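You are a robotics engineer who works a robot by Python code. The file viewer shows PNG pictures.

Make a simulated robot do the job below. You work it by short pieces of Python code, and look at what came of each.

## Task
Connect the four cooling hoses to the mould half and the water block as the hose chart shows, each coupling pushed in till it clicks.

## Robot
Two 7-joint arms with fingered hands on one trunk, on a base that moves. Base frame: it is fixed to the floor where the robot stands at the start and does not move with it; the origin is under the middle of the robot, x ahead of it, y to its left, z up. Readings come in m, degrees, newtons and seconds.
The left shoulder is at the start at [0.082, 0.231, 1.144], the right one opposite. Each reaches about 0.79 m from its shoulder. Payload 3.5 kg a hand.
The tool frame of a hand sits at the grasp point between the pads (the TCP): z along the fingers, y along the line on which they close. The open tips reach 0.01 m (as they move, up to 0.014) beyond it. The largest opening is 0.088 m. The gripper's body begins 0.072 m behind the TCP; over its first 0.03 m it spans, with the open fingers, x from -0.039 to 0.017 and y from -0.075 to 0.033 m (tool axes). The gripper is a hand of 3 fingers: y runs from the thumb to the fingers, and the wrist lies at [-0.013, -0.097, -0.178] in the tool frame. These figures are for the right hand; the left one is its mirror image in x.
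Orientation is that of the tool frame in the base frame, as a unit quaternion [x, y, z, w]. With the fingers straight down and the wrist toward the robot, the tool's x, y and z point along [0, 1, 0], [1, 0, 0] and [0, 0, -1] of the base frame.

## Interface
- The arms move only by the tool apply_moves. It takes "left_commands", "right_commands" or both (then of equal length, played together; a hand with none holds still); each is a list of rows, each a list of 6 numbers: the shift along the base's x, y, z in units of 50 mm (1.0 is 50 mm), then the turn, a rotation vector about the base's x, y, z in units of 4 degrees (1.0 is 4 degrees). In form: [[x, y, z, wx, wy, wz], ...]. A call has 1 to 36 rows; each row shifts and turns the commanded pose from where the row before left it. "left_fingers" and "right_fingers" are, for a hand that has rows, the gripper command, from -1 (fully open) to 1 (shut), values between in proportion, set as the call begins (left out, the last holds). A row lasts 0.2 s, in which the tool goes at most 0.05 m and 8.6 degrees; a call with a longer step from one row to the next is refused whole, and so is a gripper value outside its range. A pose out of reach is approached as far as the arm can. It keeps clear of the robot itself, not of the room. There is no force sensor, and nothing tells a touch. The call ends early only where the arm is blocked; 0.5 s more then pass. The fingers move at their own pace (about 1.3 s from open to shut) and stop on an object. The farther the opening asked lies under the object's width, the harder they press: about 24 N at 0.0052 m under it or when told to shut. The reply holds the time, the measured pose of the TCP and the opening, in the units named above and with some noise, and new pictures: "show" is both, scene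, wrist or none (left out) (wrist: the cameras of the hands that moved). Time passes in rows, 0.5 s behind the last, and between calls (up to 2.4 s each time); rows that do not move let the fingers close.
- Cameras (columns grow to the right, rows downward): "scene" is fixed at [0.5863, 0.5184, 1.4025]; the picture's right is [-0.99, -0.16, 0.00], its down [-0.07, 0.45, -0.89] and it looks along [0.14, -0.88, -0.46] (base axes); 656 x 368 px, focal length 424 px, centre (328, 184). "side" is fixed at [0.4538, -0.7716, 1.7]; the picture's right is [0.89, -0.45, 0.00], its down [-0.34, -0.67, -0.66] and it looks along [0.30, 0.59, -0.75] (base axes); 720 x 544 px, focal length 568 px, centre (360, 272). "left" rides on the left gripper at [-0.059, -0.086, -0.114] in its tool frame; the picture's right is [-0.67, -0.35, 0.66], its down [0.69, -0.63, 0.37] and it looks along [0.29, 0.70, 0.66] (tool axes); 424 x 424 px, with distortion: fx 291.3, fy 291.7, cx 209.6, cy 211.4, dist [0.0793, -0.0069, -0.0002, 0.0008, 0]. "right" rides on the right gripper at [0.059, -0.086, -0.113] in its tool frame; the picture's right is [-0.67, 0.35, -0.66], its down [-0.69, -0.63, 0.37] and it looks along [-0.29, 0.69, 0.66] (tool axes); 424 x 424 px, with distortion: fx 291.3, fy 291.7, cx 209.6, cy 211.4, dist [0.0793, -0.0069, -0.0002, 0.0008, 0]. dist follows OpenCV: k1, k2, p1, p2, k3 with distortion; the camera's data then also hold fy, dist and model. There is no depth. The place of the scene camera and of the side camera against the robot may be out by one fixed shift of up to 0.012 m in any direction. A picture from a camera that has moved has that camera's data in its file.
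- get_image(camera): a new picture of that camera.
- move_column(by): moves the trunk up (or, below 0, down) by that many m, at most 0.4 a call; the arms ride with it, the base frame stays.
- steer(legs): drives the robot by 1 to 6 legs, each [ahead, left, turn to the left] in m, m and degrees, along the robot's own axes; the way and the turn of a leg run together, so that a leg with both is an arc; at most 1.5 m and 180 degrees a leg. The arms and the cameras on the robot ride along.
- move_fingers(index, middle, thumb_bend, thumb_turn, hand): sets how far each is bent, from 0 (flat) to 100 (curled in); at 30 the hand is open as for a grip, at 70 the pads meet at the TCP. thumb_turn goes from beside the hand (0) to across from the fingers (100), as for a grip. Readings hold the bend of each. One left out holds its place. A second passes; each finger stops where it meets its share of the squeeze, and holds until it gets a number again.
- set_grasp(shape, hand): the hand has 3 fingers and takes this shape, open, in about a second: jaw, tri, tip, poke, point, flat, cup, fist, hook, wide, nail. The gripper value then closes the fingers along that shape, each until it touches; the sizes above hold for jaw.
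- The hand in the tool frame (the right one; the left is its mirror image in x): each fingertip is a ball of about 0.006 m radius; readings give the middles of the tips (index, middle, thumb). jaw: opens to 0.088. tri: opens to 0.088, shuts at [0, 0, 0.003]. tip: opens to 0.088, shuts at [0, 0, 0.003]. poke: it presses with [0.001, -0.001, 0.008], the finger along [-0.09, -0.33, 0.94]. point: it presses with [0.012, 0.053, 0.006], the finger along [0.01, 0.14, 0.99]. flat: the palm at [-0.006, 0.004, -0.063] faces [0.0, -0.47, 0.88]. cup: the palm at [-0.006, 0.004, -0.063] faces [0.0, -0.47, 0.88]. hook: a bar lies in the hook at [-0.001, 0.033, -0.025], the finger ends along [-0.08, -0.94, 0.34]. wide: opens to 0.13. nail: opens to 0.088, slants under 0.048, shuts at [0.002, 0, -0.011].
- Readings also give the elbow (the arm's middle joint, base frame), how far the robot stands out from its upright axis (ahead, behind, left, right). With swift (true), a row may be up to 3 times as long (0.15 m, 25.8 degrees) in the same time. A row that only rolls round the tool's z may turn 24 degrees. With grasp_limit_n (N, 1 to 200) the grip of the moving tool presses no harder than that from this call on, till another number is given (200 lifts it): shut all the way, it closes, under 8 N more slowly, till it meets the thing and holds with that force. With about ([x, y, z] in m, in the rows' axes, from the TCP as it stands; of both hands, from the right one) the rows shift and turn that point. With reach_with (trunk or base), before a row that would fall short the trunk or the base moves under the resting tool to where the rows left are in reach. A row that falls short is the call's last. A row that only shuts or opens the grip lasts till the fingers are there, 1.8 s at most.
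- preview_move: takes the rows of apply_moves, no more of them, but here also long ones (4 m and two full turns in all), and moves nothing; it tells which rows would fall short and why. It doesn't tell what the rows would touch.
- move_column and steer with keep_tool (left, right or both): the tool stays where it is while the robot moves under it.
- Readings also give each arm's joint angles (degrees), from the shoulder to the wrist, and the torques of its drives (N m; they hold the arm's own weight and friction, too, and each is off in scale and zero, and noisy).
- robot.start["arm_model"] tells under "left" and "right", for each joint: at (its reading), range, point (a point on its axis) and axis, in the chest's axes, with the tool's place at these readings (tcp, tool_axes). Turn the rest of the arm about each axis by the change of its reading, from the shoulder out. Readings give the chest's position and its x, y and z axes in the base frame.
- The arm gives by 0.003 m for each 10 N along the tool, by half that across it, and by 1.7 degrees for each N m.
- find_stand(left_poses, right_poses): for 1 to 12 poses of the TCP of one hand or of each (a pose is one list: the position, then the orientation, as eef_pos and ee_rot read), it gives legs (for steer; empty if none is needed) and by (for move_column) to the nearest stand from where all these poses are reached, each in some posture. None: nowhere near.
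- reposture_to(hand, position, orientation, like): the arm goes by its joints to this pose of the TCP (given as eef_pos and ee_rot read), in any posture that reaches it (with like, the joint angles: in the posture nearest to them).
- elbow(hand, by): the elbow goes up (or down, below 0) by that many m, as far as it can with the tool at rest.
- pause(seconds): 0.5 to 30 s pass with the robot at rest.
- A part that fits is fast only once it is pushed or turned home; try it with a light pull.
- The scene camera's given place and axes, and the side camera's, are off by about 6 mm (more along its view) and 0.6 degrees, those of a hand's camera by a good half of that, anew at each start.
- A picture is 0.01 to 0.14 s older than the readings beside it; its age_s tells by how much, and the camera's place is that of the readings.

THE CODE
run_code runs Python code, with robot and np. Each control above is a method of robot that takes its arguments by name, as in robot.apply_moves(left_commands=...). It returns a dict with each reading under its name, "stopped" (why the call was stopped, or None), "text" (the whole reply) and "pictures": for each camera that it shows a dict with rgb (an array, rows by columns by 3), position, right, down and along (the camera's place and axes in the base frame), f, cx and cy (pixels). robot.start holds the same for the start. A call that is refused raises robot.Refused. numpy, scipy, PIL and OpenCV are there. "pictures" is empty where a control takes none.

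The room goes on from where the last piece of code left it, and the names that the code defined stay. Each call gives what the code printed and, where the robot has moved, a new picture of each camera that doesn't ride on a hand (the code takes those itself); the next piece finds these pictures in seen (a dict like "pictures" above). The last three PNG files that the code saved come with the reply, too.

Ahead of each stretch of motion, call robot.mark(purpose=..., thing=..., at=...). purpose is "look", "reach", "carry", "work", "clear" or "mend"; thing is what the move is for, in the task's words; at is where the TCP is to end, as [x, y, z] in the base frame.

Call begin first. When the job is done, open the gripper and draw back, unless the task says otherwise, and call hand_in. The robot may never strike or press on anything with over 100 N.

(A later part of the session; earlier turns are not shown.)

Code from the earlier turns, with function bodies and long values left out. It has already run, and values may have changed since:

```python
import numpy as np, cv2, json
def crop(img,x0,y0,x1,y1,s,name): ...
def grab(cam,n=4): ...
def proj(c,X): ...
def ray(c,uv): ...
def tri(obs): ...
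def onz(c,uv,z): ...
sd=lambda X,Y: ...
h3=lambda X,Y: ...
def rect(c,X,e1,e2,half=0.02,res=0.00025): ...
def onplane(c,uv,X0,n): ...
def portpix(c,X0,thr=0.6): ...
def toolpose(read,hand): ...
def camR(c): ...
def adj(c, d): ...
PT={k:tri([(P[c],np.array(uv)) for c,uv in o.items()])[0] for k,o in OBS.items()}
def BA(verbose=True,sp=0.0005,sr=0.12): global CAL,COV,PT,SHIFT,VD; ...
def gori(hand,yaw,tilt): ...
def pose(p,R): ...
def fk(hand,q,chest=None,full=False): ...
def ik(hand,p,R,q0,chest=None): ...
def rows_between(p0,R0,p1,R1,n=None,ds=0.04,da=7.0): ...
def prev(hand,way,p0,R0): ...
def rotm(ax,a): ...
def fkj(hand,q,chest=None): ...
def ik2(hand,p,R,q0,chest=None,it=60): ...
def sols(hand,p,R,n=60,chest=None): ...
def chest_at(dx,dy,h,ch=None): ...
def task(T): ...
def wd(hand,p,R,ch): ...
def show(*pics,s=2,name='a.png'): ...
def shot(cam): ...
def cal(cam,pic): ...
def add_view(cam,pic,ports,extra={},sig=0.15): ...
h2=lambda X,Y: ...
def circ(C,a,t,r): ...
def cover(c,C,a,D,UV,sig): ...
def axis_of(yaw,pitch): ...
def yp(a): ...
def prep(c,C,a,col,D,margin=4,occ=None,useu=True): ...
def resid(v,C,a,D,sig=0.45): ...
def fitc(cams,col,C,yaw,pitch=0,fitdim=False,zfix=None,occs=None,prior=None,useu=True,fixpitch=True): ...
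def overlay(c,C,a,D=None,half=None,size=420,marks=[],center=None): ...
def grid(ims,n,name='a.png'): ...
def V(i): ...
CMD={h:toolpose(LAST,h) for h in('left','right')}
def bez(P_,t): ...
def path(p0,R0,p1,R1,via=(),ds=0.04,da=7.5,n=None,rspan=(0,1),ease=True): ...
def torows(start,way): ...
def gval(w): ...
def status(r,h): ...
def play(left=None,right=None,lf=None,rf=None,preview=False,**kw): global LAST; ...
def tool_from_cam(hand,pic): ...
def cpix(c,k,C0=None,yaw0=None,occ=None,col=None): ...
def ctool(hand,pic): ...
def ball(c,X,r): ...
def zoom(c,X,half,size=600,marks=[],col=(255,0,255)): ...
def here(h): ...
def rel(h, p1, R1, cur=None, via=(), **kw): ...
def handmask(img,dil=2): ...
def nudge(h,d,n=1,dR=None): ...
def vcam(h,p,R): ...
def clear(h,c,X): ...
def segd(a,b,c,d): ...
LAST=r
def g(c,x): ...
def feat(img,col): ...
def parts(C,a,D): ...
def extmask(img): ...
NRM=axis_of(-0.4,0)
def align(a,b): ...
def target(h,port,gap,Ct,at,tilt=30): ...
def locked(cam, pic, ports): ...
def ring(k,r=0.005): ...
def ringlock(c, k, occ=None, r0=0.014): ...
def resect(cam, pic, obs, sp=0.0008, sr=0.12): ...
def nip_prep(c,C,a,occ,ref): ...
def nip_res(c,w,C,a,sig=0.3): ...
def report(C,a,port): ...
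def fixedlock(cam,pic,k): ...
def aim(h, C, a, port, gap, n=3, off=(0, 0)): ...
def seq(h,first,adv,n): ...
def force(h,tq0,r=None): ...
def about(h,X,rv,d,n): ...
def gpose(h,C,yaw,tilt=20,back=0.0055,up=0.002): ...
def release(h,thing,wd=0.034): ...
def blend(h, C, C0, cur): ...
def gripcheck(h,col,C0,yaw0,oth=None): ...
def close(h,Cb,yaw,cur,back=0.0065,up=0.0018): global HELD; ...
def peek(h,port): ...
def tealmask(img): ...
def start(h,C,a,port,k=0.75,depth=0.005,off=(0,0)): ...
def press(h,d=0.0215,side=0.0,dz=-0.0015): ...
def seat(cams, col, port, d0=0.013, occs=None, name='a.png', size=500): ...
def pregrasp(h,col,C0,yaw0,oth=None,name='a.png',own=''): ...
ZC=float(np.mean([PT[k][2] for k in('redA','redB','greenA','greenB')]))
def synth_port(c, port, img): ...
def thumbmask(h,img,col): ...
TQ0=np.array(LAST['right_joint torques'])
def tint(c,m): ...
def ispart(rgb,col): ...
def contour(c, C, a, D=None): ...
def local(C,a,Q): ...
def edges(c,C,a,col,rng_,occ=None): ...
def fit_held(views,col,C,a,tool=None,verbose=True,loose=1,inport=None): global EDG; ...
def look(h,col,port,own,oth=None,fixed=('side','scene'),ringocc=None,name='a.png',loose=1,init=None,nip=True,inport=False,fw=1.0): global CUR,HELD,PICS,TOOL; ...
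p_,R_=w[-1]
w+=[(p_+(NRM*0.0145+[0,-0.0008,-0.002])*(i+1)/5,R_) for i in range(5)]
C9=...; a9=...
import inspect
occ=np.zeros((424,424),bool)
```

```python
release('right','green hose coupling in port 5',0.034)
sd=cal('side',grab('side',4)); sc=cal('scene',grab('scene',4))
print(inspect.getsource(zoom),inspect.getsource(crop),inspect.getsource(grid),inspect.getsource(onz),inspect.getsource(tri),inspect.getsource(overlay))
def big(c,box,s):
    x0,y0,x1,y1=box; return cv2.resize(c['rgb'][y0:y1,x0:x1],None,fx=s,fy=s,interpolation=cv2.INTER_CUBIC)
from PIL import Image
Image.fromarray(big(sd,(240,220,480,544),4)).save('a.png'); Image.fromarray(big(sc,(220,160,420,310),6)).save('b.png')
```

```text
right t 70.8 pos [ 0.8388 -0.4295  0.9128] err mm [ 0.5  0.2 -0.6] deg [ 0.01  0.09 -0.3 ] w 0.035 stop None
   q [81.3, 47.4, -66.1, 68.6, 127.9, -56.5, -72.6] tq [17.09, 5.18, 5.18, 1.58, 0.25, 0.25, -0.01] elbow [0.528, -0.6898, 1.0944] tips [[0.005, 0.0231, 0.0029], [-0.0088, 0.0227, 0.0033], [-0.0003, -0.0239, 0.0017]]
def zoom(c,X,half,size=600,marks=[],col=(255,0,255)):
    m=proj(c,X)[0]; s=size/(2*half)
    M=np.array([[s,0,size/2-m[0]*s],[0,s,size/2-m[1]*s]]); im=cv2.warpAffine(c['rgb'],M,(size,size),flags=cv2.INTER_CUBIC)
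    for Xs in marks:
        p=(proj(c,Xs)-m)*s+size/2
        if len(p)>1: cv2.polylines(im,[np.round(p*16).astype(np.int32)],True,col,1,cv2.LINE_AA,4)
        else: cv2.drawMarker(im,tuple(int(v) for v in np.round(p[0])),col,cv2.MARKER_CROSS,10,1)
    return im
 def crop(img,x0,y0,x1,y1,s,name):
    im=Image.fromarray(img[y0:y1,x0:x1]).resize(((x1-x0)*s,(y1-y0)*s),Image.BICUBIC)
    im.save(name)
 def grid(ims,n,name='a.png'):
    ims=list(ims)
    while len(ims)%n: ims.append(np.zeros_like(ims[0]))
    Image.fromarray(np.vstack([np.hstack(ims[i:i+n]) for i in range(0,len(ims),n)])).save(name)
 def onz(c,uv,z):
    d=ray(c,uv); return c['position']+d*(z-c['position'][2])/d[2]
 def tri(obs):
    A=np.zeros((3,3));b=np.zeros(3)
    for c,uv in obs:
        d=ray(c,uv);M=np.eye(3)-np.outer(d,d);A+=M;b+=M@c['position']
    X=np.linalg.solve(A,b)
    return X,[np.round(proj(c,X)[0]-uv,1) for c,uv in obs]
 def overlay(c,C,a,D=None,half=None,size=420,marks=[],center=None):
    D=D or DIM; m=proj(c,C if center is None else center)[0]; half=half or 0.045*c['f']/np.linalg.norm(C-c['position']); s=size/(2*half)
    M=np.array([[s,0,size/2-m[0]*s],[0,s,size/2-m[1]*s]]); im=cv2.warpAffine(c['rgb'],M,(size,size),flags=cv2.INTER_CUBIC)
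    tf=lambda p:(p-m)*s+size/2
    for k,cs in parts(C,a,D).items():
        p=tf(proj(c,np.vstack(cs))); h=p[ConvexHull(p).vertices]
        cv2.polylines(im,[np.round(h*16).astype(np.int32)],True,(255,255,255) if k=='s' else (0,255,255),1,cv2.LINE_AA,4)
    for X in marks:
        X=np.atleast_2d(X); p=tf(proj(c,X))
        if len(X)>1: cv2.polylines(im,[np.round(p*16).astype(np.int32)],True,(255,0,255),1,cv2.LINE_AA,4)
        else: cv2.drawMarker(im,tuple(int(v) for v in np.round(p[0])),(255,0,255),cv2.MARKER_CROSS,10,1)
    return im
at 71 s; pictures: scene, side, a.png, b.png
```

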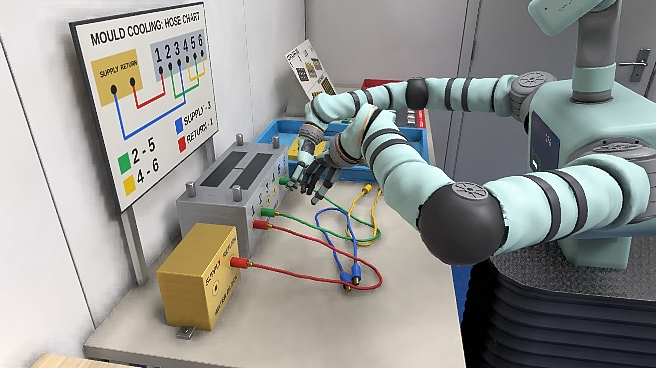

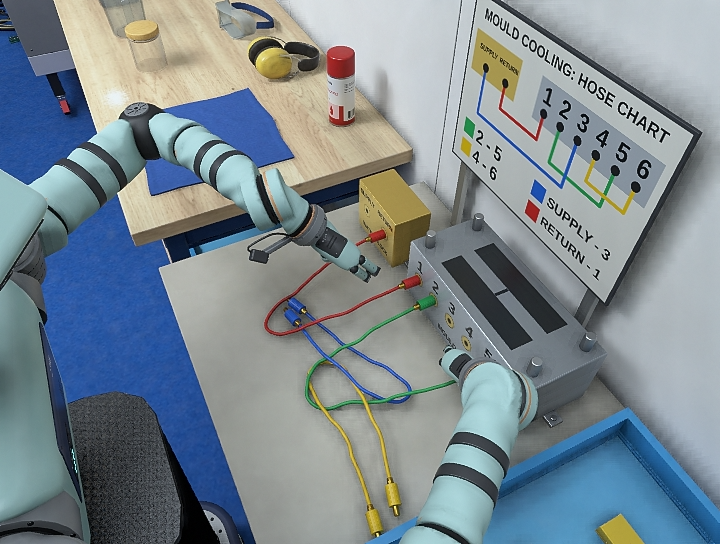

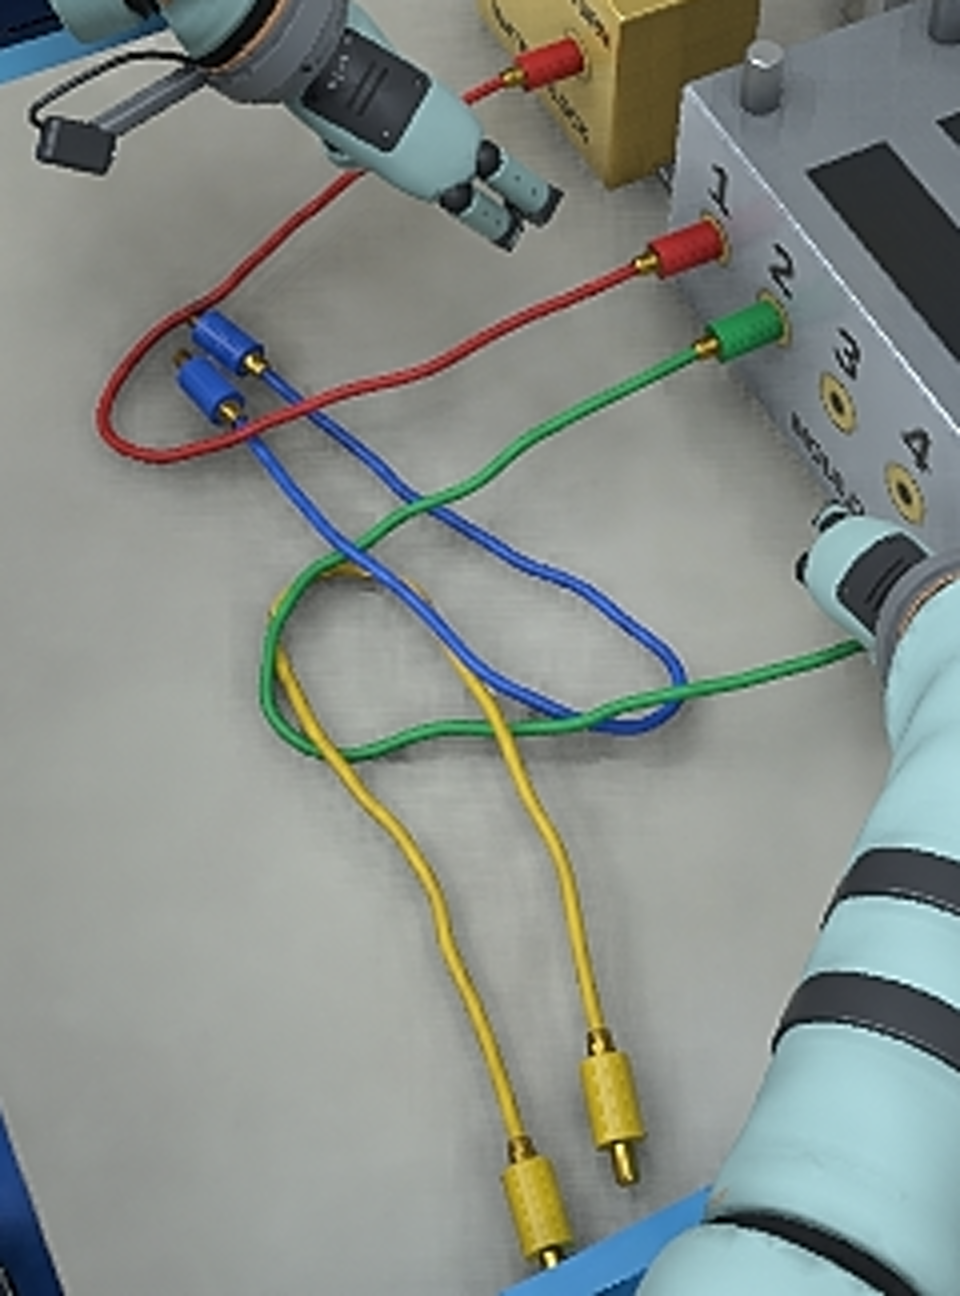

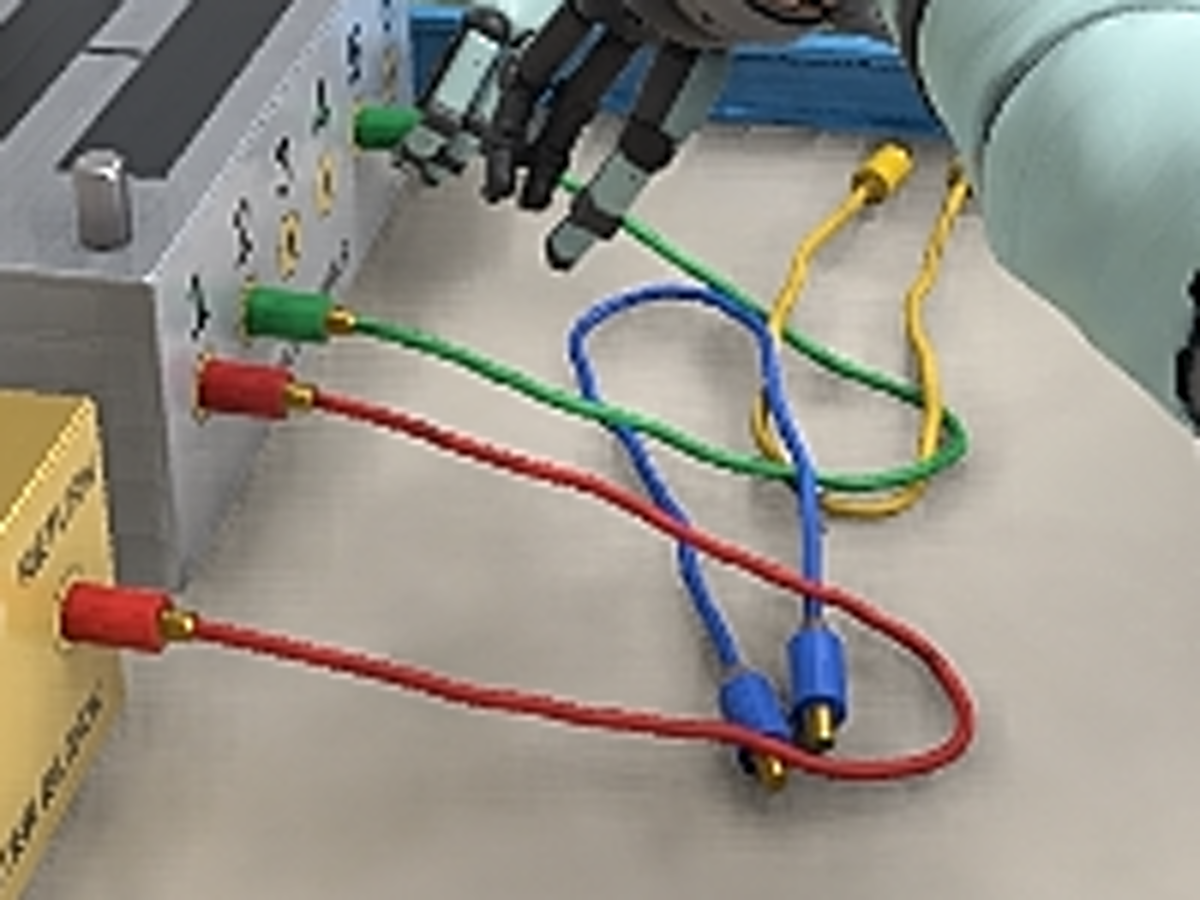

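```python
def s2(u,v): return np.array([240+(u+0.5)/4-0.5,220+(v+0.5)/4-0.5])
def c2(u,v): return np.array([220+(u+0.5)/6-0.5,160+(v+0.5)/6-0.5])
A0,r=tri([(sd,s2(228,340)),(sc,c2(755,712))]); print(A0,r)
B0,r=tri([(sd,s2(208,388)),(sc,c2(818,672))]); print(B0,r)
# hose centre lines by hand-picked points in both pictures
from scipy.interpolate import splprep,splev
def dens(P,n=300):
    P=np.array(P,float); t,_=splprep(P.T,s=0,k=2); return np.array(splev(np.linspace(0,1,n),t)).T
def stereo(ps,pc):
    U=dens([s2(*p) for p in ps],150); W=dens([c2(*p) for p in pc],300)
    d1=np.array([ray(sd,u) for u in U]); d2=np.array([ray(sc,u) for u in W]); b=sc['position']-sd['position']
    N=np.cross(d1[:,None],d2[None]); D=np.abs(N@b)/np.linalg.norm(N,axis=2)
    # monotone match
    Cst=np.full(D.shape,1e9); Cst[0]=D[0]+np.arange(300)*1e-4; bk=np.zeros(D.shape,int)
    for i in range(1,150):
        for j in range(300):
            js=np.arange(max(0,j-8),j+1); v=Cst[i-1,js]+1e-5*(j-js-2)**2; k=np.argmin(v); Cst[i,j]=v[k]+D[i,j]; bk[i,j]=js[k]
    j=np.argmin(Cst[-1]+(299-np.arange(300))*1e-4); J=[j]
    for i in range(149,0,-1): j=bk[i,j]; J.append(j)
    J=J[::-1]; return np.array([tri([(sd,U[i]),(sc,W[J[i]])])[0] for i in range(150)])
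red=stereo([(636,268),(520,318),(440,363),(350,390),(300,410),(230,440),(160,458),(115,445),(102,415),(120,372),(165,325),(215,295),(270,243),(360,175),(470,100),(500,82)],
           [(318,398),(400,422),(500,458),(600,486),(700,540),(820,595),(900,638),(950,685),(968,725),(945,760),(880,772),(800,758),(720,731),(600,718),(480,697),(350,660),(200,630)])
print(red[::6].round(4)); print('red len',np.linalg.norm(np.diff(red[::6],axis=0),axis=1).sum())
grn=stereo([(695,352),(600,402),(520,445),(470,485),(410,512),(355,548),(300,588),(272,640),(268,700),(300,745),(350,753),(440,730),(560,725),(640,702),(760,677),(860,650)],
           [(358,324),(430,342),(520,382),(620,420),(700,455),(790,475),(870,483),(930,468),(960,440),(935,405),(860,375),(790,338),(710,280),(630,222),(570,185)])
print(grn[::6].round(4))
blu=stereo([(266,374),(320,418),(370,462),(420,502),(470,532),(520,562),(580,585),(640,632),(678,675),(675,708),(635,728),(570,715),(495,682),(450,640),(400,590),(345,548),(295,500),(245,428)],
           [(735,665),(700,600),(686,550),(670,505),(630,445),(595,405),(577,355),(590,320),(640,297),(700,293),(745,315),(770,350),(775,405),(800,465),(812,520),(815,620)])
print(blu[::6].round(4)); print('blue len',np.linalg.norm(np.diff(blu[::6],axis=0),axis=1).sum())
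```

```text
[ 0.66028023 -0.13587621  0.86299734] [array([-0.,  0.]), array([-0., -0.])]
[ 0.64149493 -0.15834368  0.86390645] [array([ 0.2, -0.1]), array([0.2, 0.1])]
[[ 0.828  -0.2187  0.9143]
 [ 0.8084 -0.216   0.9119]
 [ 0.7885 -0.2141  0.9077]
 [ 0.7691 -0.2129  0.9021]
 [ 0.7486 -0.2136  0.8968]
 [ 0.7288 -0.2131  0.8932]
 [ 0.7098 -0.2079  0.8888]
 [ 0.6913 -0.2016  0.883 ]
 [ 0.6726 -0.1978  0.8772]
 [ 0.6537 -0.1949  0.8718]
 [ 0.6341 -0.1912  0.8659]
 [ 0.6151 -0.1851  0.8597]
 [ 0.5978 -0.1703  0.8536]
 [ 0.5935 -0.1453  0.8505]
 [ 0.6068 -0.1269  0.8533]
 [ 0.6251 -0.1174  0.8592]
 [ 0.6445 -0.1139  0.865 ]
 [ 0.6648 -0.114   0.8711]
 [ 0.6839 -0.1086  0.8777]
 [ 0.7042 -0.1016  0.8825]
 [ 0.7257 -0.097   0.8872]
 [ 0.7462 -0.0942  0.8926]
 [ 0.7673 -0.0922  0.8992]
 [ 0.7884 -0.0899  0.9055]
 [ 0.81   -0.0875  0.9105]]
red len 0.5125818613688898
[[ 0.8276 -0.2716  0.9136]
 [ 0.8065 -0.2719  0.91  ]
 [ 0.7863 -0.2704  0.9042]
 [ 0.7665 -0.2677  0.8974]
 [ 0.7458 -0.2669  0.8909]
 [ 0.7265 -0.2692  0.8826]
 [ 0.707  -0.2677  0.8753]
 [ 0.6867 -0.2657  0.8707]
 [ 0.6663 -0.2682  0.8666]
 [ 0.6449 -0.2707  0.8635]
 [ 0.6262 -0.2793  0.8606]
 [ 0.611  -0.2955  0.8585]
 [ 0.6028 -0.3152  0.8557]
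 [ 0.6066 -0.3361  0.8532]
 [ 0.6216 -0.3499  0.8554]
 [ 0.6405 -0.3555  0.8567]
 [ 0.6591 -0.3606  0.861 ]
 [ 0.6769 -0.3701  0.8652]
 [ 0.6934 -0.3814  0.8693]
 [ 0.7105 -0.3901  0.8764]
 [ 0.7278 -0.3965  0.885 ]
 [ 0.7447 -0.4036  0.892 ]
 [ 0.7618 -0.4114  0.8977]
 [ 0.7767 -0.418   0.9014]
 [ 0.7861 -0.4234  0.9023]]
[[ 0.6694 -0.1608  0.8612]
 [ 0.6778 -0.1792  0.8566]
 [ 0.6856 -0.1986  0.8532]
 [ 0.6926 -0.2197  0.8524]
 [ 0.6995 -0.2408  0.8527]
 [ 0.7078 -0.2611  0.8546]
 [ 0.7176 -0.2794  0.8548]
 [ 0.7274 -0.2965  0.853 ]
 [ 0.7396 -0.3121  0.8536]
 [ 0.7501 -0.3285  0.8542]
 [ 0.7571 -0.3461  0.8517]
 [ 0.7609 -0.3683  0.8573]
 [ 0.7579 -0.3873  0.8565]
 [ 0.7385 -0.3975  0.8617]
 [ 0.72   -0.3932  0.8678]
 [ 0.7057 -0.3821  0.8722]
 [ 0.6934 -0.369   0.8738]
 [ 0.6842 -0.3533  0.8747]
 [ 0.6784 -0.3354  0.8764]
 [ 0.675  -0.3138  0.8726]
 [ 0.6694 -0.2935  0.8708]
 [ 0.6615 -0.2743  0.87  ]
 [ 0.6552 -0.2535  0.8685]
 [ 0.6506 -0.2307  0.8659]
 [ 0.6476 -0.2082  0.8661]]
blue len 0.49817783401791205
at 71 s; pictures: none, as the robot has not moved
```

```python
Ca,aa,_=fitc([sd,sc],'blue',A0-[0,0,0.002],112,occs=[extmask(sd['rgb']),extmask(sc['rgb'])],fixpitch=False); print(Ca,yp(aa))
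Cb,ab,_=fitc([sd,sc],'blue',B0-[0,0,0.002],102,occs=[extmask(sd['rgb']),extmask(sc['rgb'])],fixpitch=False); print(Cb,yp(ab))
ims=[overlay(c,C,a,size=480) for C,a in((Ca,aa),(Cb,ab)) for c in(sd,sc)]
Y1=onz(sd,s2(612,1098),ZC); Y2=onz(sd,s2(536,1203),ZC)
Ya,ya,_=fitc([sd,sc],'yellow',Y1,-105,zfix=ZC); print(Ya,yp(ya))
Yb,yb,_=fitc([sd],'yellow',Y2,-100,zfix=ZC); print(Yb,yp(yb))
ims+=[overlay(c,C,a,size=480) for C,a in((Ya,ya),(Yb,yb)) for c in(sd,sc)]
grid(ims,4)
lp=shot('left'); rp=shot('right'); show(lp,rp,name='b.png')
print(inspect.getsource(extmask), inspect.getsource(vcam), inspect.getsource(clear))
```

```text
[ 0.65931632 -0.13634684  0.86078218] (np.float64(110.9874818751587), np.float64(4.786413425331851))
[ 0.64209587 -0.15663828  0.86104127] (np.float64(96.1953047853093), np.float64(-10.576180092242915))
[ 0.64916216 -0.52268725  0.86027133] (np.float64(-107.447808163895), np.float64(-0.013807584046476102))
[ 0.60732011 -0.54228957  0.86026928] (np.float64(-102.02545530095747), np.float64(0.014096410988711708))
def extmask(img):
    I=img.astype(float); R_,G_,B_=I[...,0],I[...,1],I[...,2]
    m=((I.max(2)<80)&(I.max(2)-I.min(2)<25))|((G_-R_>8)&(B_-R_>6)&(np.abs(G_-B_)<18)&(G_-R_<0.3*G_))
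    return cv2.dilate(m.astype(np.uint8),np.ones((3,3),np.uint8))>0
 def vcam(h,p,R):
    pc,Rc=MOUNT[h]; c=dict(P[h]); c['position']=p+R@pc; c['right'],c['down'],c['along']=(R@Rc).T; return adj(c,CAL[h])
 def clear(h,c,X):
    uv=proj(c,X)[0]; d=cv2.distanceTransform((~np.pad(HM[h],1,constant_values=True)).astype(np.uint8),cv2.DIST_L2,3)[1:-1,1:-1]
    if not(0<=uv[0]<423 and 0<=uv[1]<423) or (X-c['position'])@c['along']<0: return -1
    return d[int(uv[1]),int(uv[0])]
at 71 s; pictures: a.png, b.png
```

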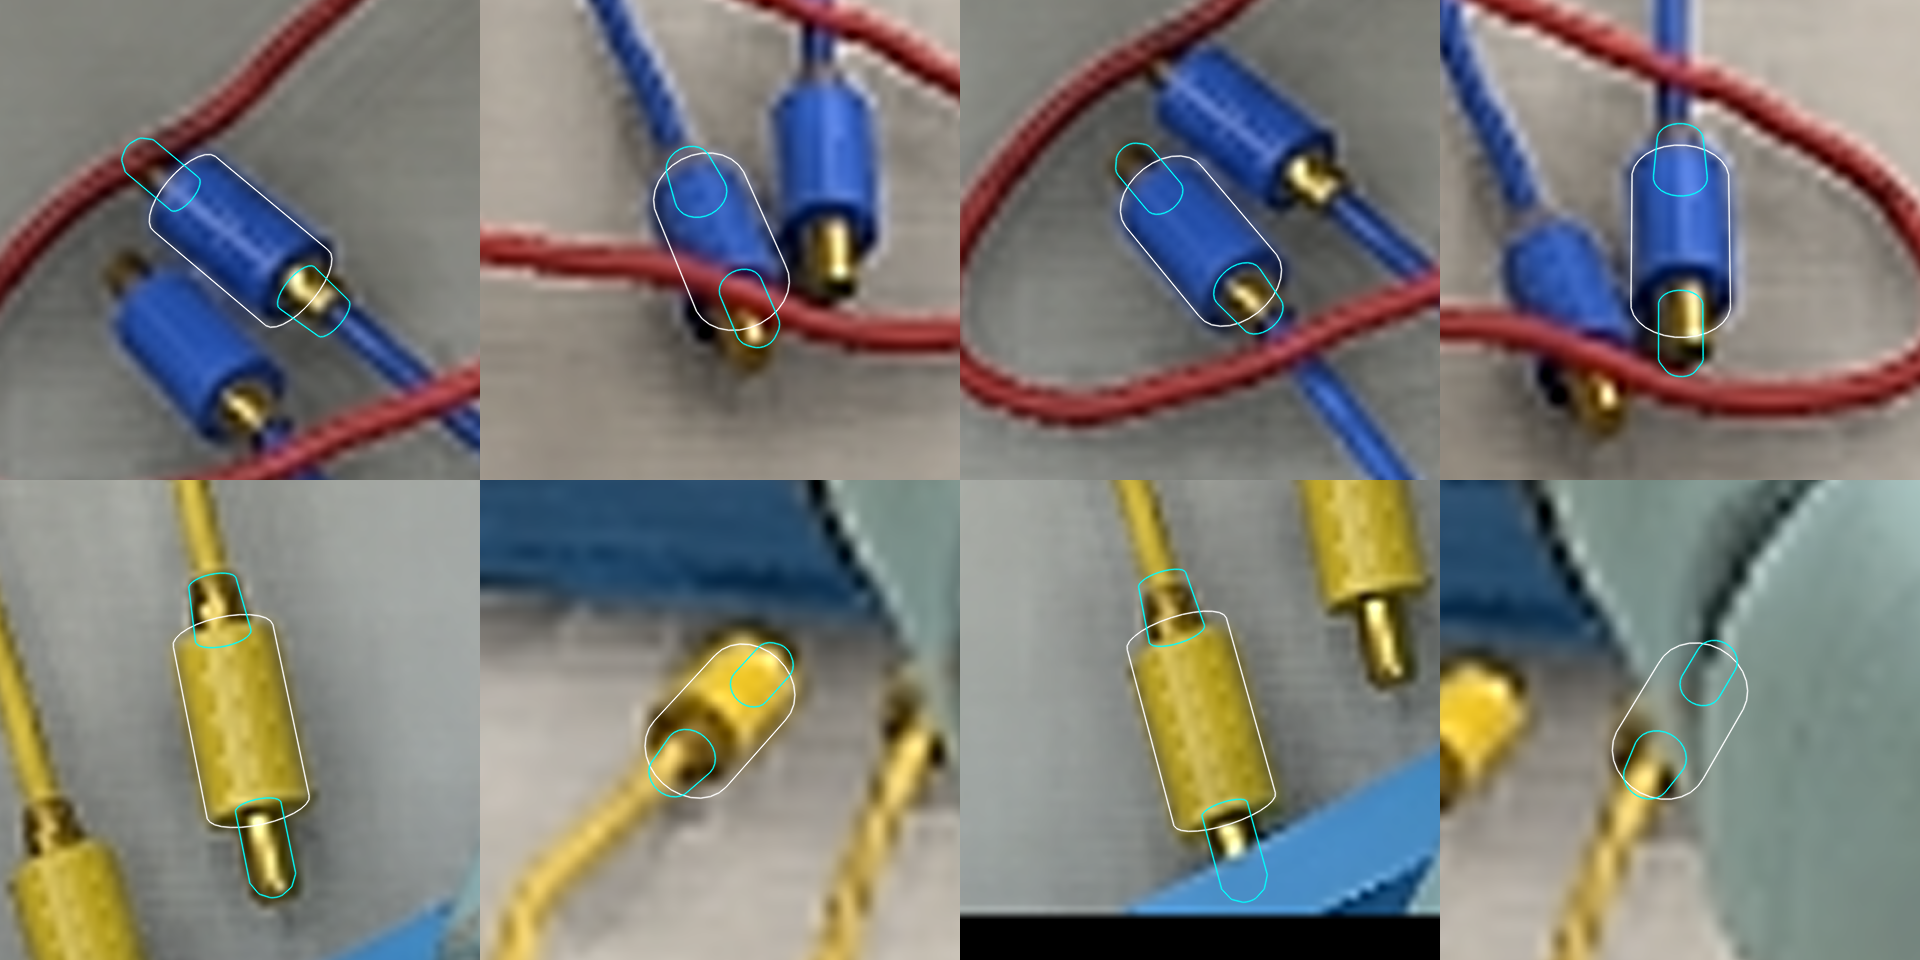

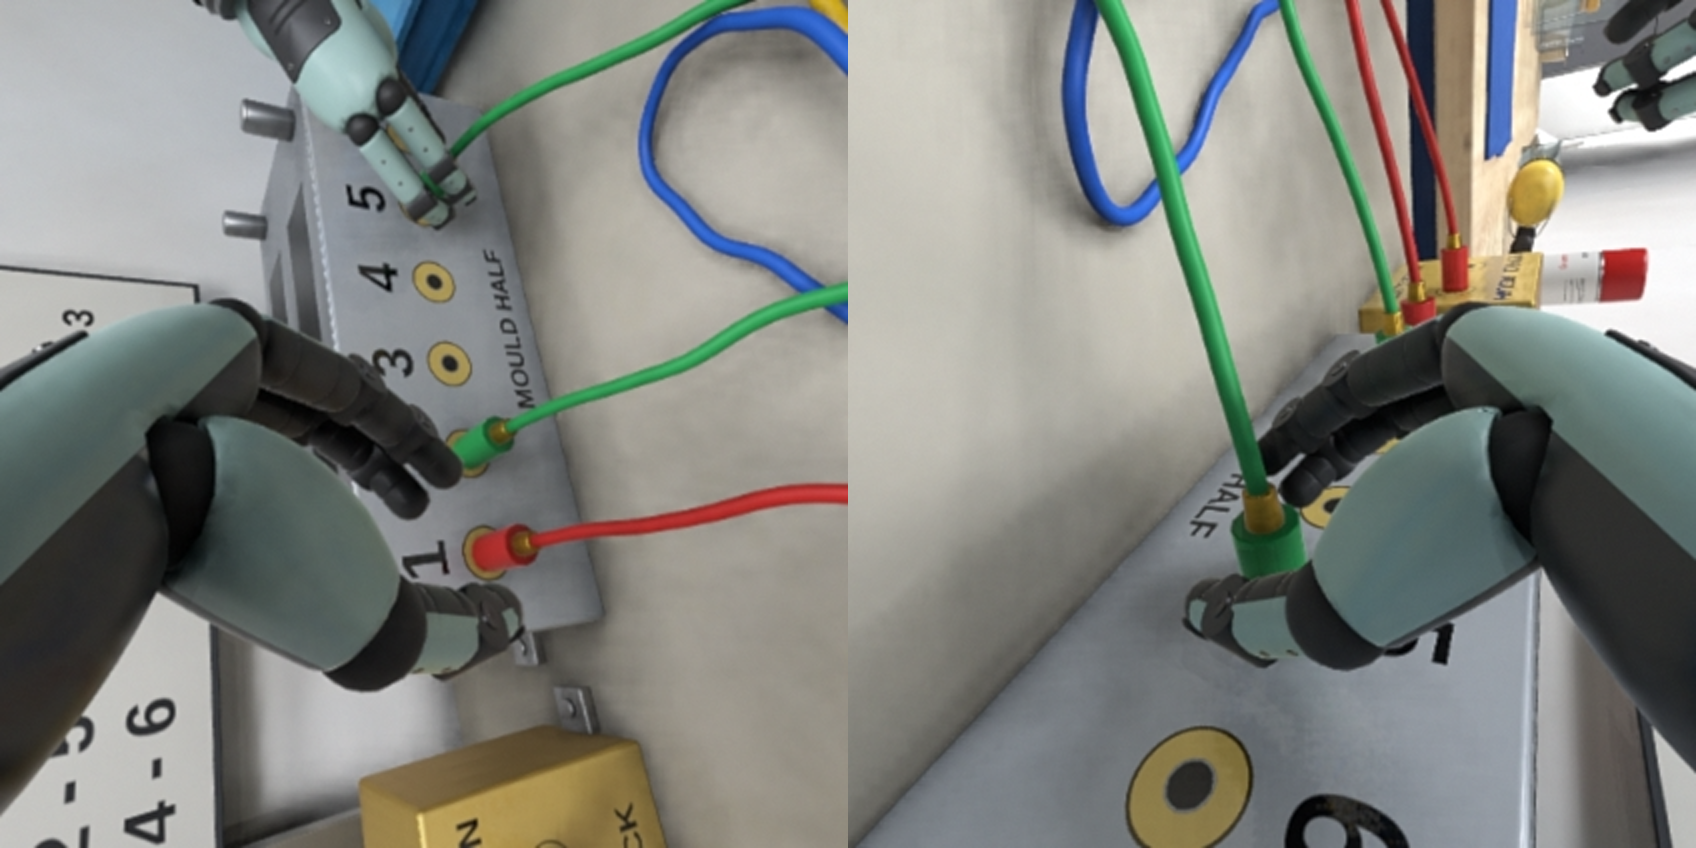

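```python
YA=(Ya.copy(),-107.4); YB=(Yb.copy(),-102.0); BA_=(Ca.copy(),111.0)
CB=np.array([0.642,-0.157,0.8615]); yB=97.0; aB=axis_of(yB,0); RB=gori('left',yB,24); eB=RB[:,1]
def bp(al,z,lat=-0.003): 
    p=CB+aB*al+eB*lat; p[2]=z; return p
curL=here('left'); curR=here('right')
p1=bp(-0.062,0.866)
wl=rel('left',p1,RB,curL,via=[np.array([0.68,-0.235,1.0]),p1-RB[:,2]*0.02+[0,0,0.05]],rspan=(0,0.75))
pR,RR=curR[:2]; pH=np.array([0.743,-0.535,1.0]); RH=gori('right',-30,30)
wr=rel('right',pH,RH,curR,via=[pR-RR[:,2]*0.06,pR-RR[:,2]*0.09+[0,0,0.02]],rspan=(0.25,1),n=len(wl))
print(len(wl)); print(np.round([w[0] for w in wl],3)); print(np.round([w[0] for w in wr],3))
play(left=wl,right=wr,preview=True)
c=vcam('right',pH,RH); print({k:(proj(c,PT[k])[0].round(),clear('right',c,PT[k])) for k in '23456'})
c=vcam('left',p1,RB); print(proj(c,CB),clear('left',c,CB))
```

```text
16
[[ 0.739 -0.217  1.   ]
 [ 0.732 -0.219  0.999]
 [ 0.722 -0.222  0.997]
 [ 0.712 -0.225  0.993]
 [ 0.701 -0.227  0.987]
 [ 0.69  -0.228  0.978]
 [ 0.68  -0.229  0.968]
 [ 0.672 -0.229  0.955]
 [ 0.665 -0.229  0.942]
 [ 0.66  -0.228  0.928]
 [ 0.656 -0.226  0.915]
 [ 0.653 -0.225  0.902]
 [ 0.651 -0.224  0.891]
 [ 0.65  -0.223  0.881]
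 [ 0.65  -0.222  0.873]
 [ 0.65  -0.221  0.867]]
[[ 0.835 -0.43   0.919]
 [ 0.831 -0.431  0.926]
 [ 0.826 -0.432  0.935]
 [ 0.821 -0.434  0.945]
 [ 0.814 -0.437  0.956]
 [ 0.807 -0.441  0.968]
 [ 0.799 -0.447  0.979]
 [ 0.791 -0.456  0.988]
 [ 0.783 -0.467  0.994]
 [ 0.775 -0.479  0.998]
 [ 0.768 -0.491  1.001]
 [ 0.761 -0.503  1.001]
 [ 0.756 -0.513  1.002]
 [ 0.751 -0.522  1.001]
 [ 0.747 -0.53   1.001]
 [ 0.745 -0.535  1.   ]]
every row is in reach
left fingertips at the last pose, as now bent (base frame): [[0.669, -0.219, 0.864], [0.668, -0.206, 0.869], [0.626, -0.22, 0.867]]
right fingertips at the last pose, as now bent (base frame): [[0.753, -0.514, 0.995], [0.764, -0.52, 1.002], [0.733, -0.557, 0.998]]
{'2': (array([223.,  75.]), np.float32(72.58008)), '3': (array([216., 109.]), np.float32(70.68402)), '4': (array([208., 145.]), np.float32(41.079014)), '5': (array([200., 185.]), np.float32(20.539503)), '6': (array([190., 228.]), np.float32(0.0))}
[[192.10221234 329.06647753]] 0.0
at 71 s; pictures: scene, side
```

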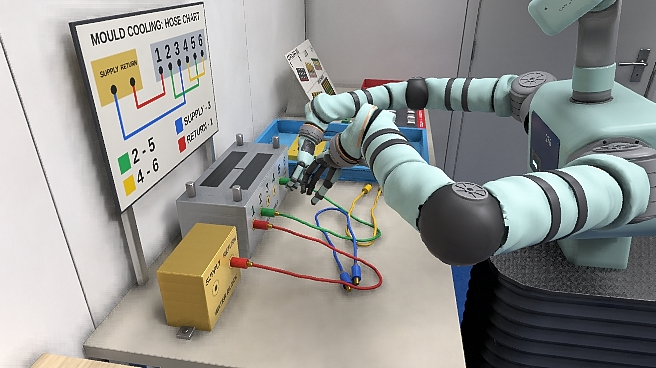

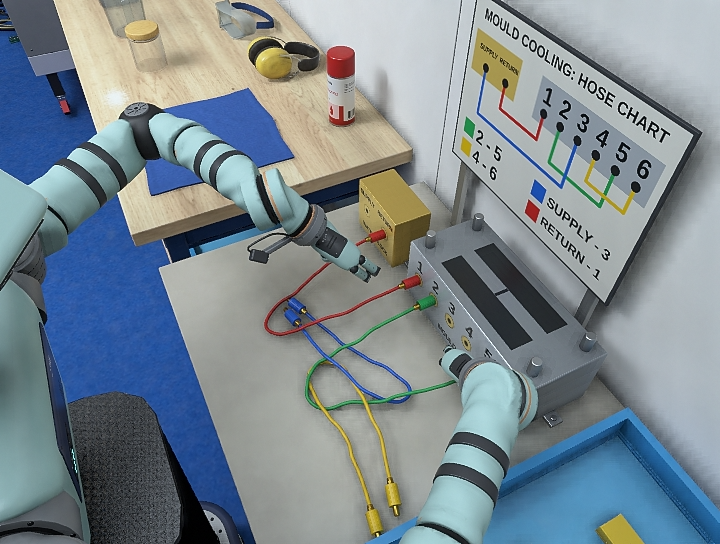

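```python
p1=bp(-0.066,0.866)
wl=rel('left',p1,RB,curL,via=[np.array([0.68,-0.24,1.0]),p1-RB[:,2]*0.02+[0,0,0.05]],rspan=(0,0.8),da=8.2)
wr=rel('right',pH,RH,curR,via=[pR-RR[:,2]*0.06,pR-RR[:,2]*0.09+[0,0,0.02]],rspan=(0.25,1),n=len(wl))
robot.mark(purpose='reach',thing='blue hose, near coupling (from behind the red strand)',at=[float(v) for v in p1])
play(left=wl,right=wr,lf=gval(0.028))
curL=here('left'); show(curL[2],shot('right'),name='c.png'); print(curL[0])
sd=cal('side',grab('side',3)); sc=cal('scene',grab('scene',3))
cl=cal('left',curL[2]); Xs=[curL[0]+curL[1]@np.array(t) for t in LAST['left_fingertips']]
grid([overlay(c,CB,axis_of(yB,-8),size=640,marks=[ball(c,X,0.006) for X in Xs],center=CB-0.03*aB,half=0.07*c['f']/np.linalg.norm(CB-c['position'])) for c in(cl,sd,sc)],3)
```

```text
left t 74.8 pos [ 0.6475 -0.2239  0.8692] err mm [-2.6  1.   2. ] deg [-0.28  0.17 -0.07] w 0.0286 stop None
   q [99.4, 37.1, -95.8, 113.2, 97.5, -122.6, 142.0] tq [18.17, 3.28, 2.69, -0.47, -0.32, -0.33, 0.11] elbow [0.5604, -0.0279, 1.1498] tips [[-0.0045, 0.0197, 0.0027], [0.0085, 0.0201, 0.0022], [0.0002, -0.0208, 0.0021]]
right t 74.8 pos [ 0.7443 -0.5341  0.9997] err mm [-0.3  1.  -0.4] deg [-0.17  0.06 -0.08] w 0.0359 stop None
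   q [97.1, 79.9, -83.2, 114.6, 83.8, -49.0, 11.4] tq [12.55, 2.66, 5.54, -0.42, -0.12, 0.12, 0.0] elbow [0.4354, -0.7913, 1.2] tips [[0.005, 0.0231, 0.0029], [-0.0088, 0.0227, 0.0033], [-0.0003, -0.0239, 0.0017]]
[ 0.64826566 -0.22216575  0.86924591]
at 75 s; pictures: scene, side, c.png, a.png
```

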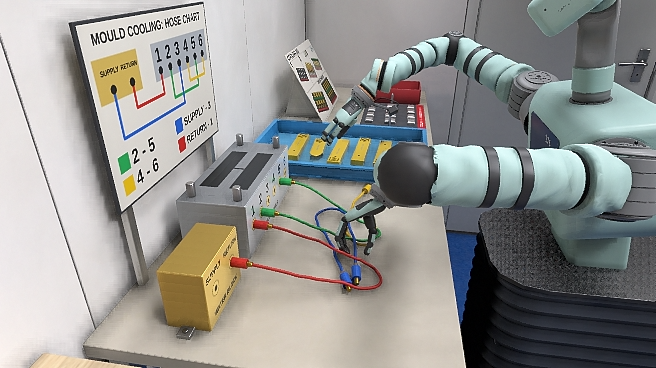

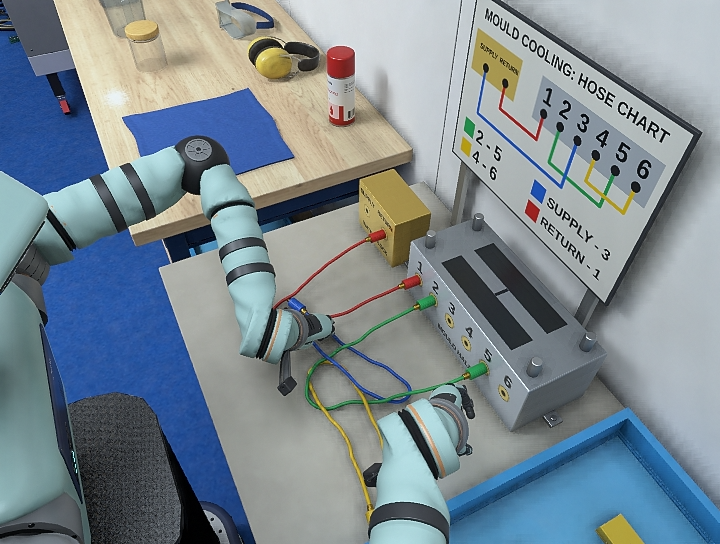

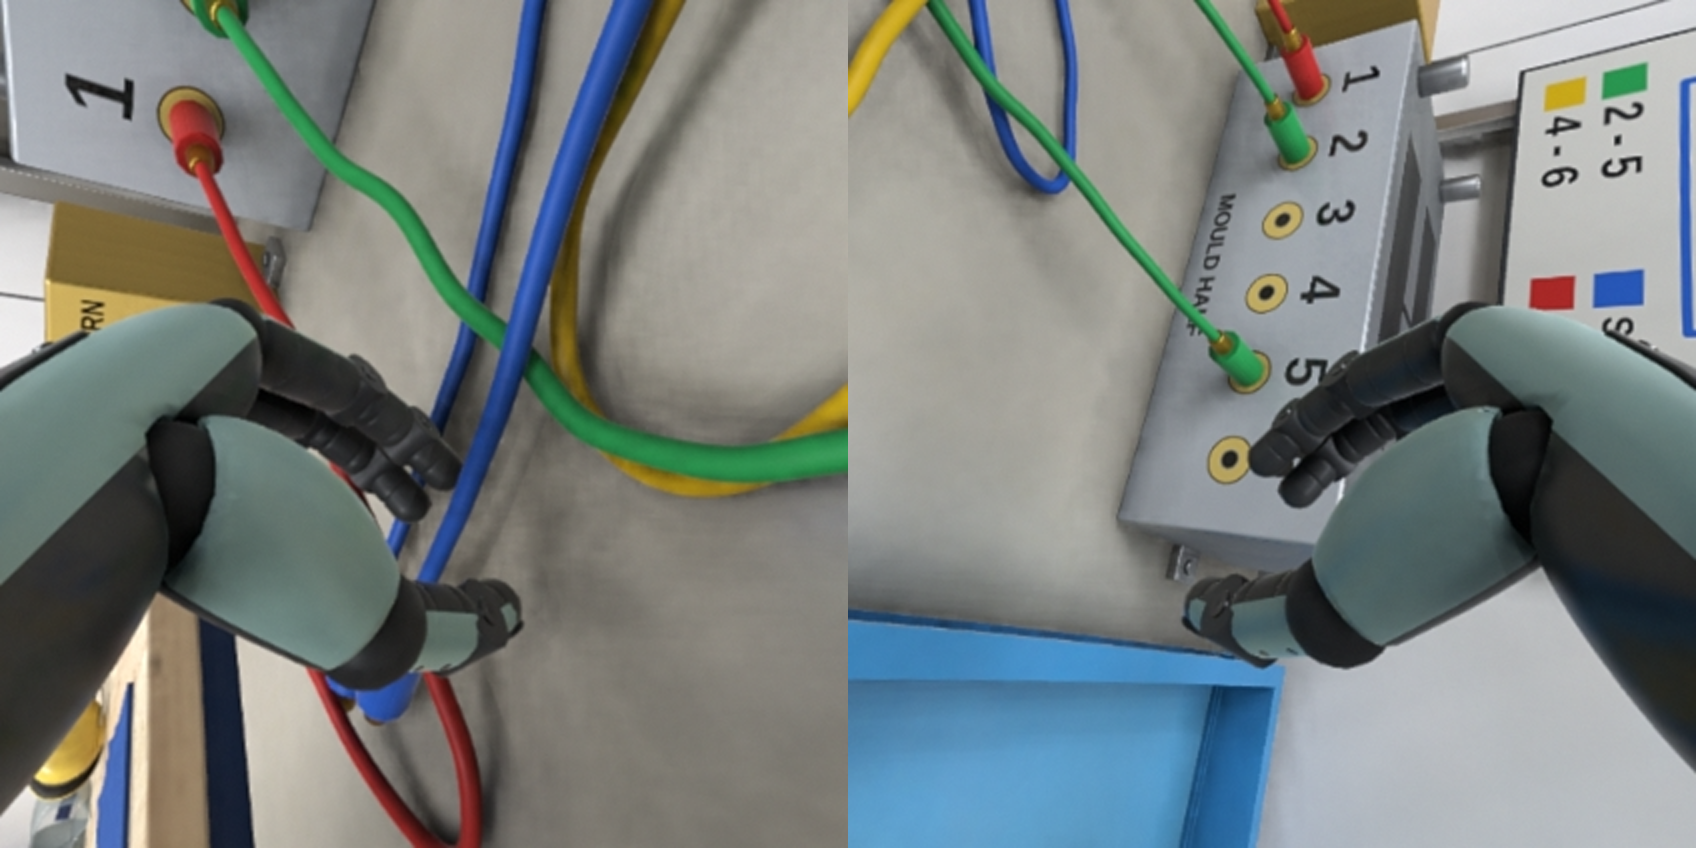

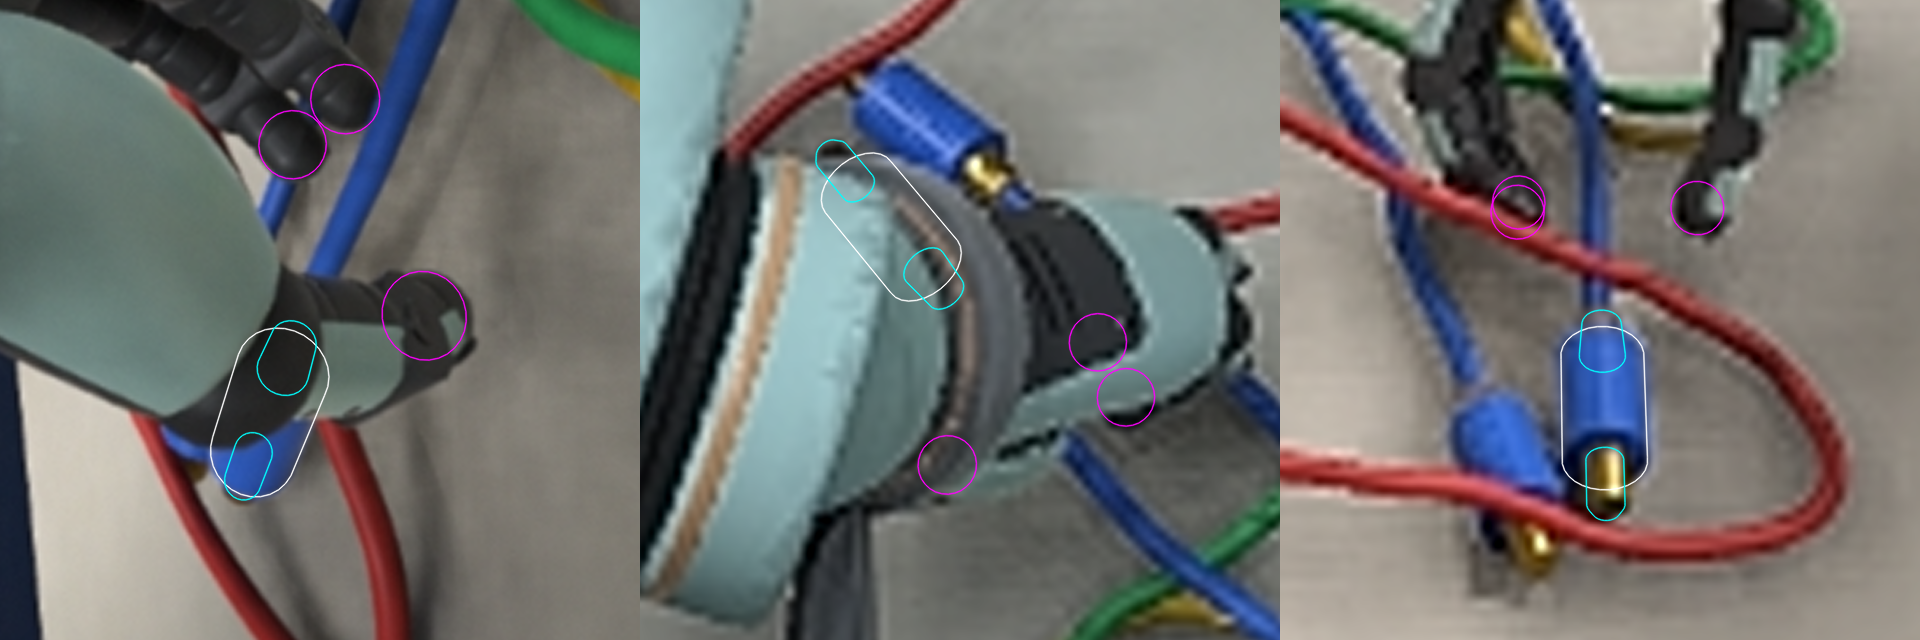

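```python
def draw(c,curves,s=2):
    im=cv2.resize(c['rgb'],None,fx=s,fy=s,interpolation=cv2.INTER_CUBIC)
    for X in curves:
        ok=(X-c['position'])@c['along']>0.02
        for u in (proj(c,X[ok])+0.5)*s-0.5:
            if np.all(np.abs(u)<5000): cv2.circle(im,(int(u[0]),int(u[1])),2,(255,255,255),-1)
    return im
Image.fromarray(draw(cl,[red[::2],grn[::2],blu[::2]],3)).save('a.png')
print([np.round(x,4) for x in Xs]); print([here('left')[0].round(4) for i in range(3)], CMD['left'][0])
```

```text
[array([ 0.6682, -0.2228,  0.8648]), array([ 0.6672, -0.2112,  0.8706]), array([ 0.6275, -0.2236,  0.8675])]
[array([ 0.6483, -0.2222,  0.8692]), array([ 0.6483, -0.2222,  0.8692]), array([ 0.6483, -0.2222,  0.8692])] [ 0.65007208 -0.22490147  0.86716122]
at 75 s; pictures: a.png
```

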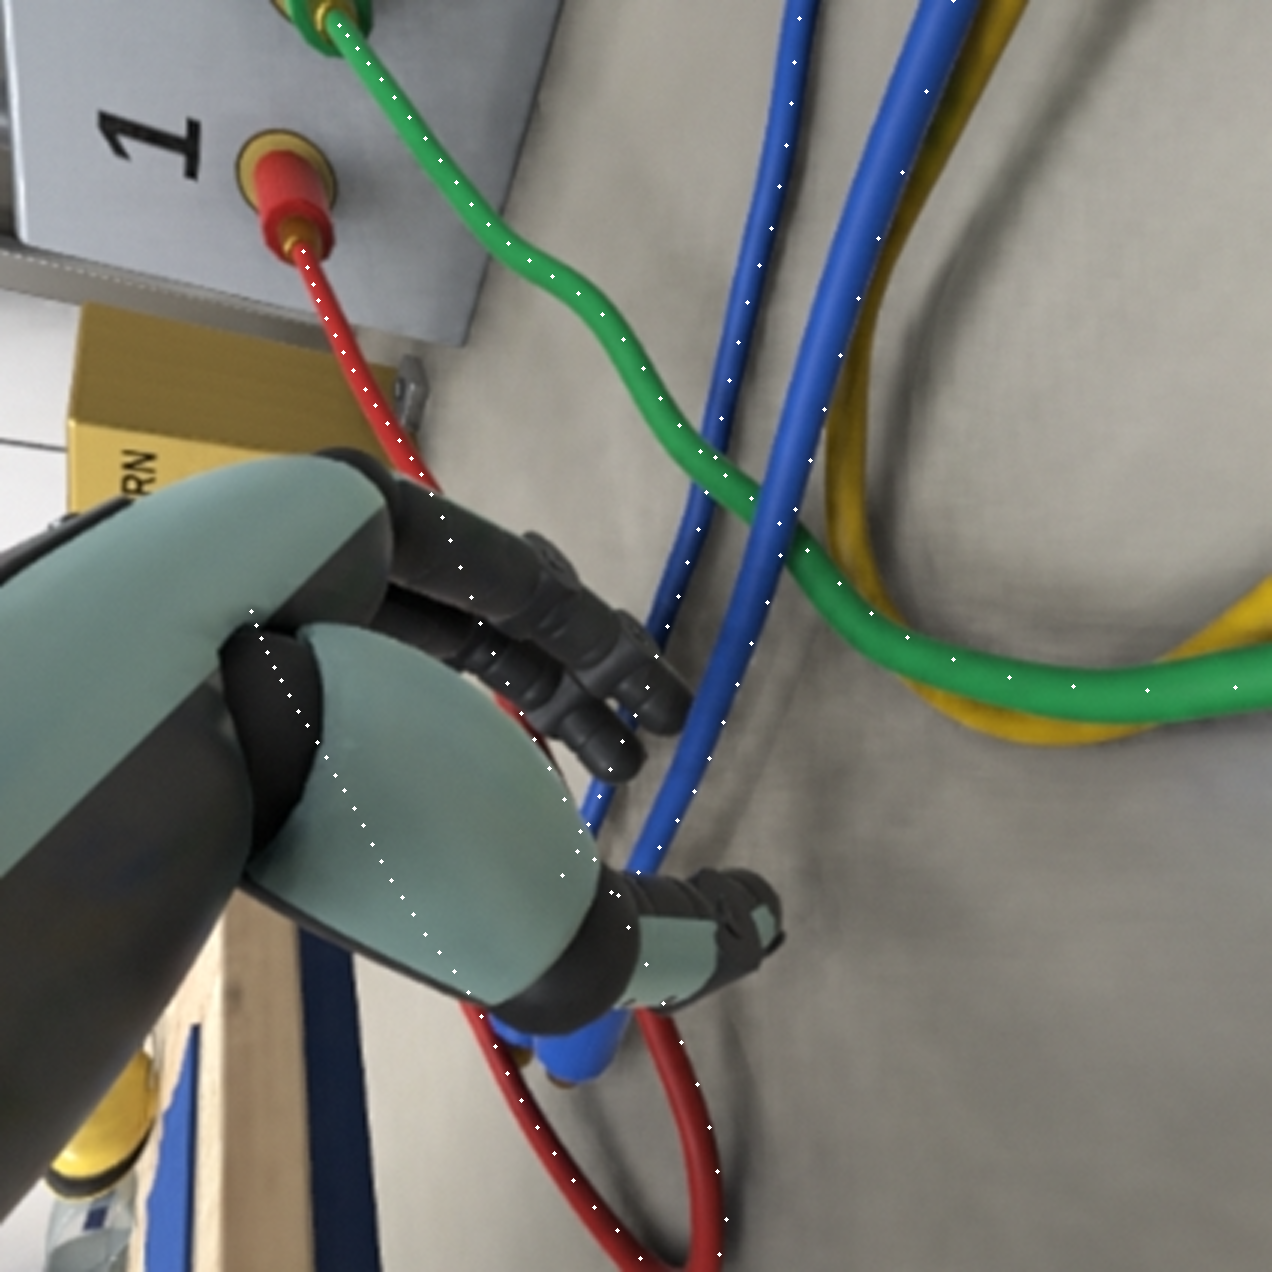

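```python
off=CMD['left'][0]-np.array([0.648,-0.2228,0.869]); Rc=CMD['left'][1]
w=[(bp(al,z)+off,Rc) for al,z in[(-0.059,0.866),(-0.050,0.865),(-0.042,0.867),(-0.035,0.872),(-0.029,0.8745),(-0.023,0.8745)]]
robot.mark(purpose='reach',thing='blue hose, near coupling (ease the red strand aside)',at=[float(v) for v in bp(-0.023,0.8745)])
play(left=w)
def view3(C,a,h='left',half=0.05,name='a.png'):
    global sd,sc,cl,curL
    cur=here(h); cl=cal(h,cur[2]); sd=cal('side',grab('side',3)); sc=cal('scene',grab('scene',4)); Xs=[cur[0]+cur[1]@np.array(t) for t in LAST[h+'_fingertips']]
    grid([overlay(c,C,a,size=640,marks=[ball(c,X,0.006) for X in Xs],half=half*c['f']/np.linalg.norm(C-c['position'])) for c in(cl,sd,sc)],3,name); print(cur[0].round(4)); return cur
curL=view3(CB,axis_of(yB,-8)); show(curL[2],name='b.png')
```

```text
left t 76.3 pos [ 0.6432 -0.1797  0.8738] err mm [-0.7  2.6  1.1] deg [-0.18  0.11 -0.16] w 0.0287 stop None
   q [97.6, 45.7, -95.8, 120.3, 94.2, -121.9, 140.2] tq [16.84, 3.05, 1.81, -0.59, -0.25, -0.49, 0.15] elbow [0.5478, 0.0153, 1.152] tips [[-0.0045, 0.0197, 0.0027], [0.0085, 0.0201, 0.0022], [0.0002, -0.0208, 0.0021]]
[ 0.6427 -0.1781  0.8714]
at 76 s; pictures: scene, side, a.png, b.png
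```

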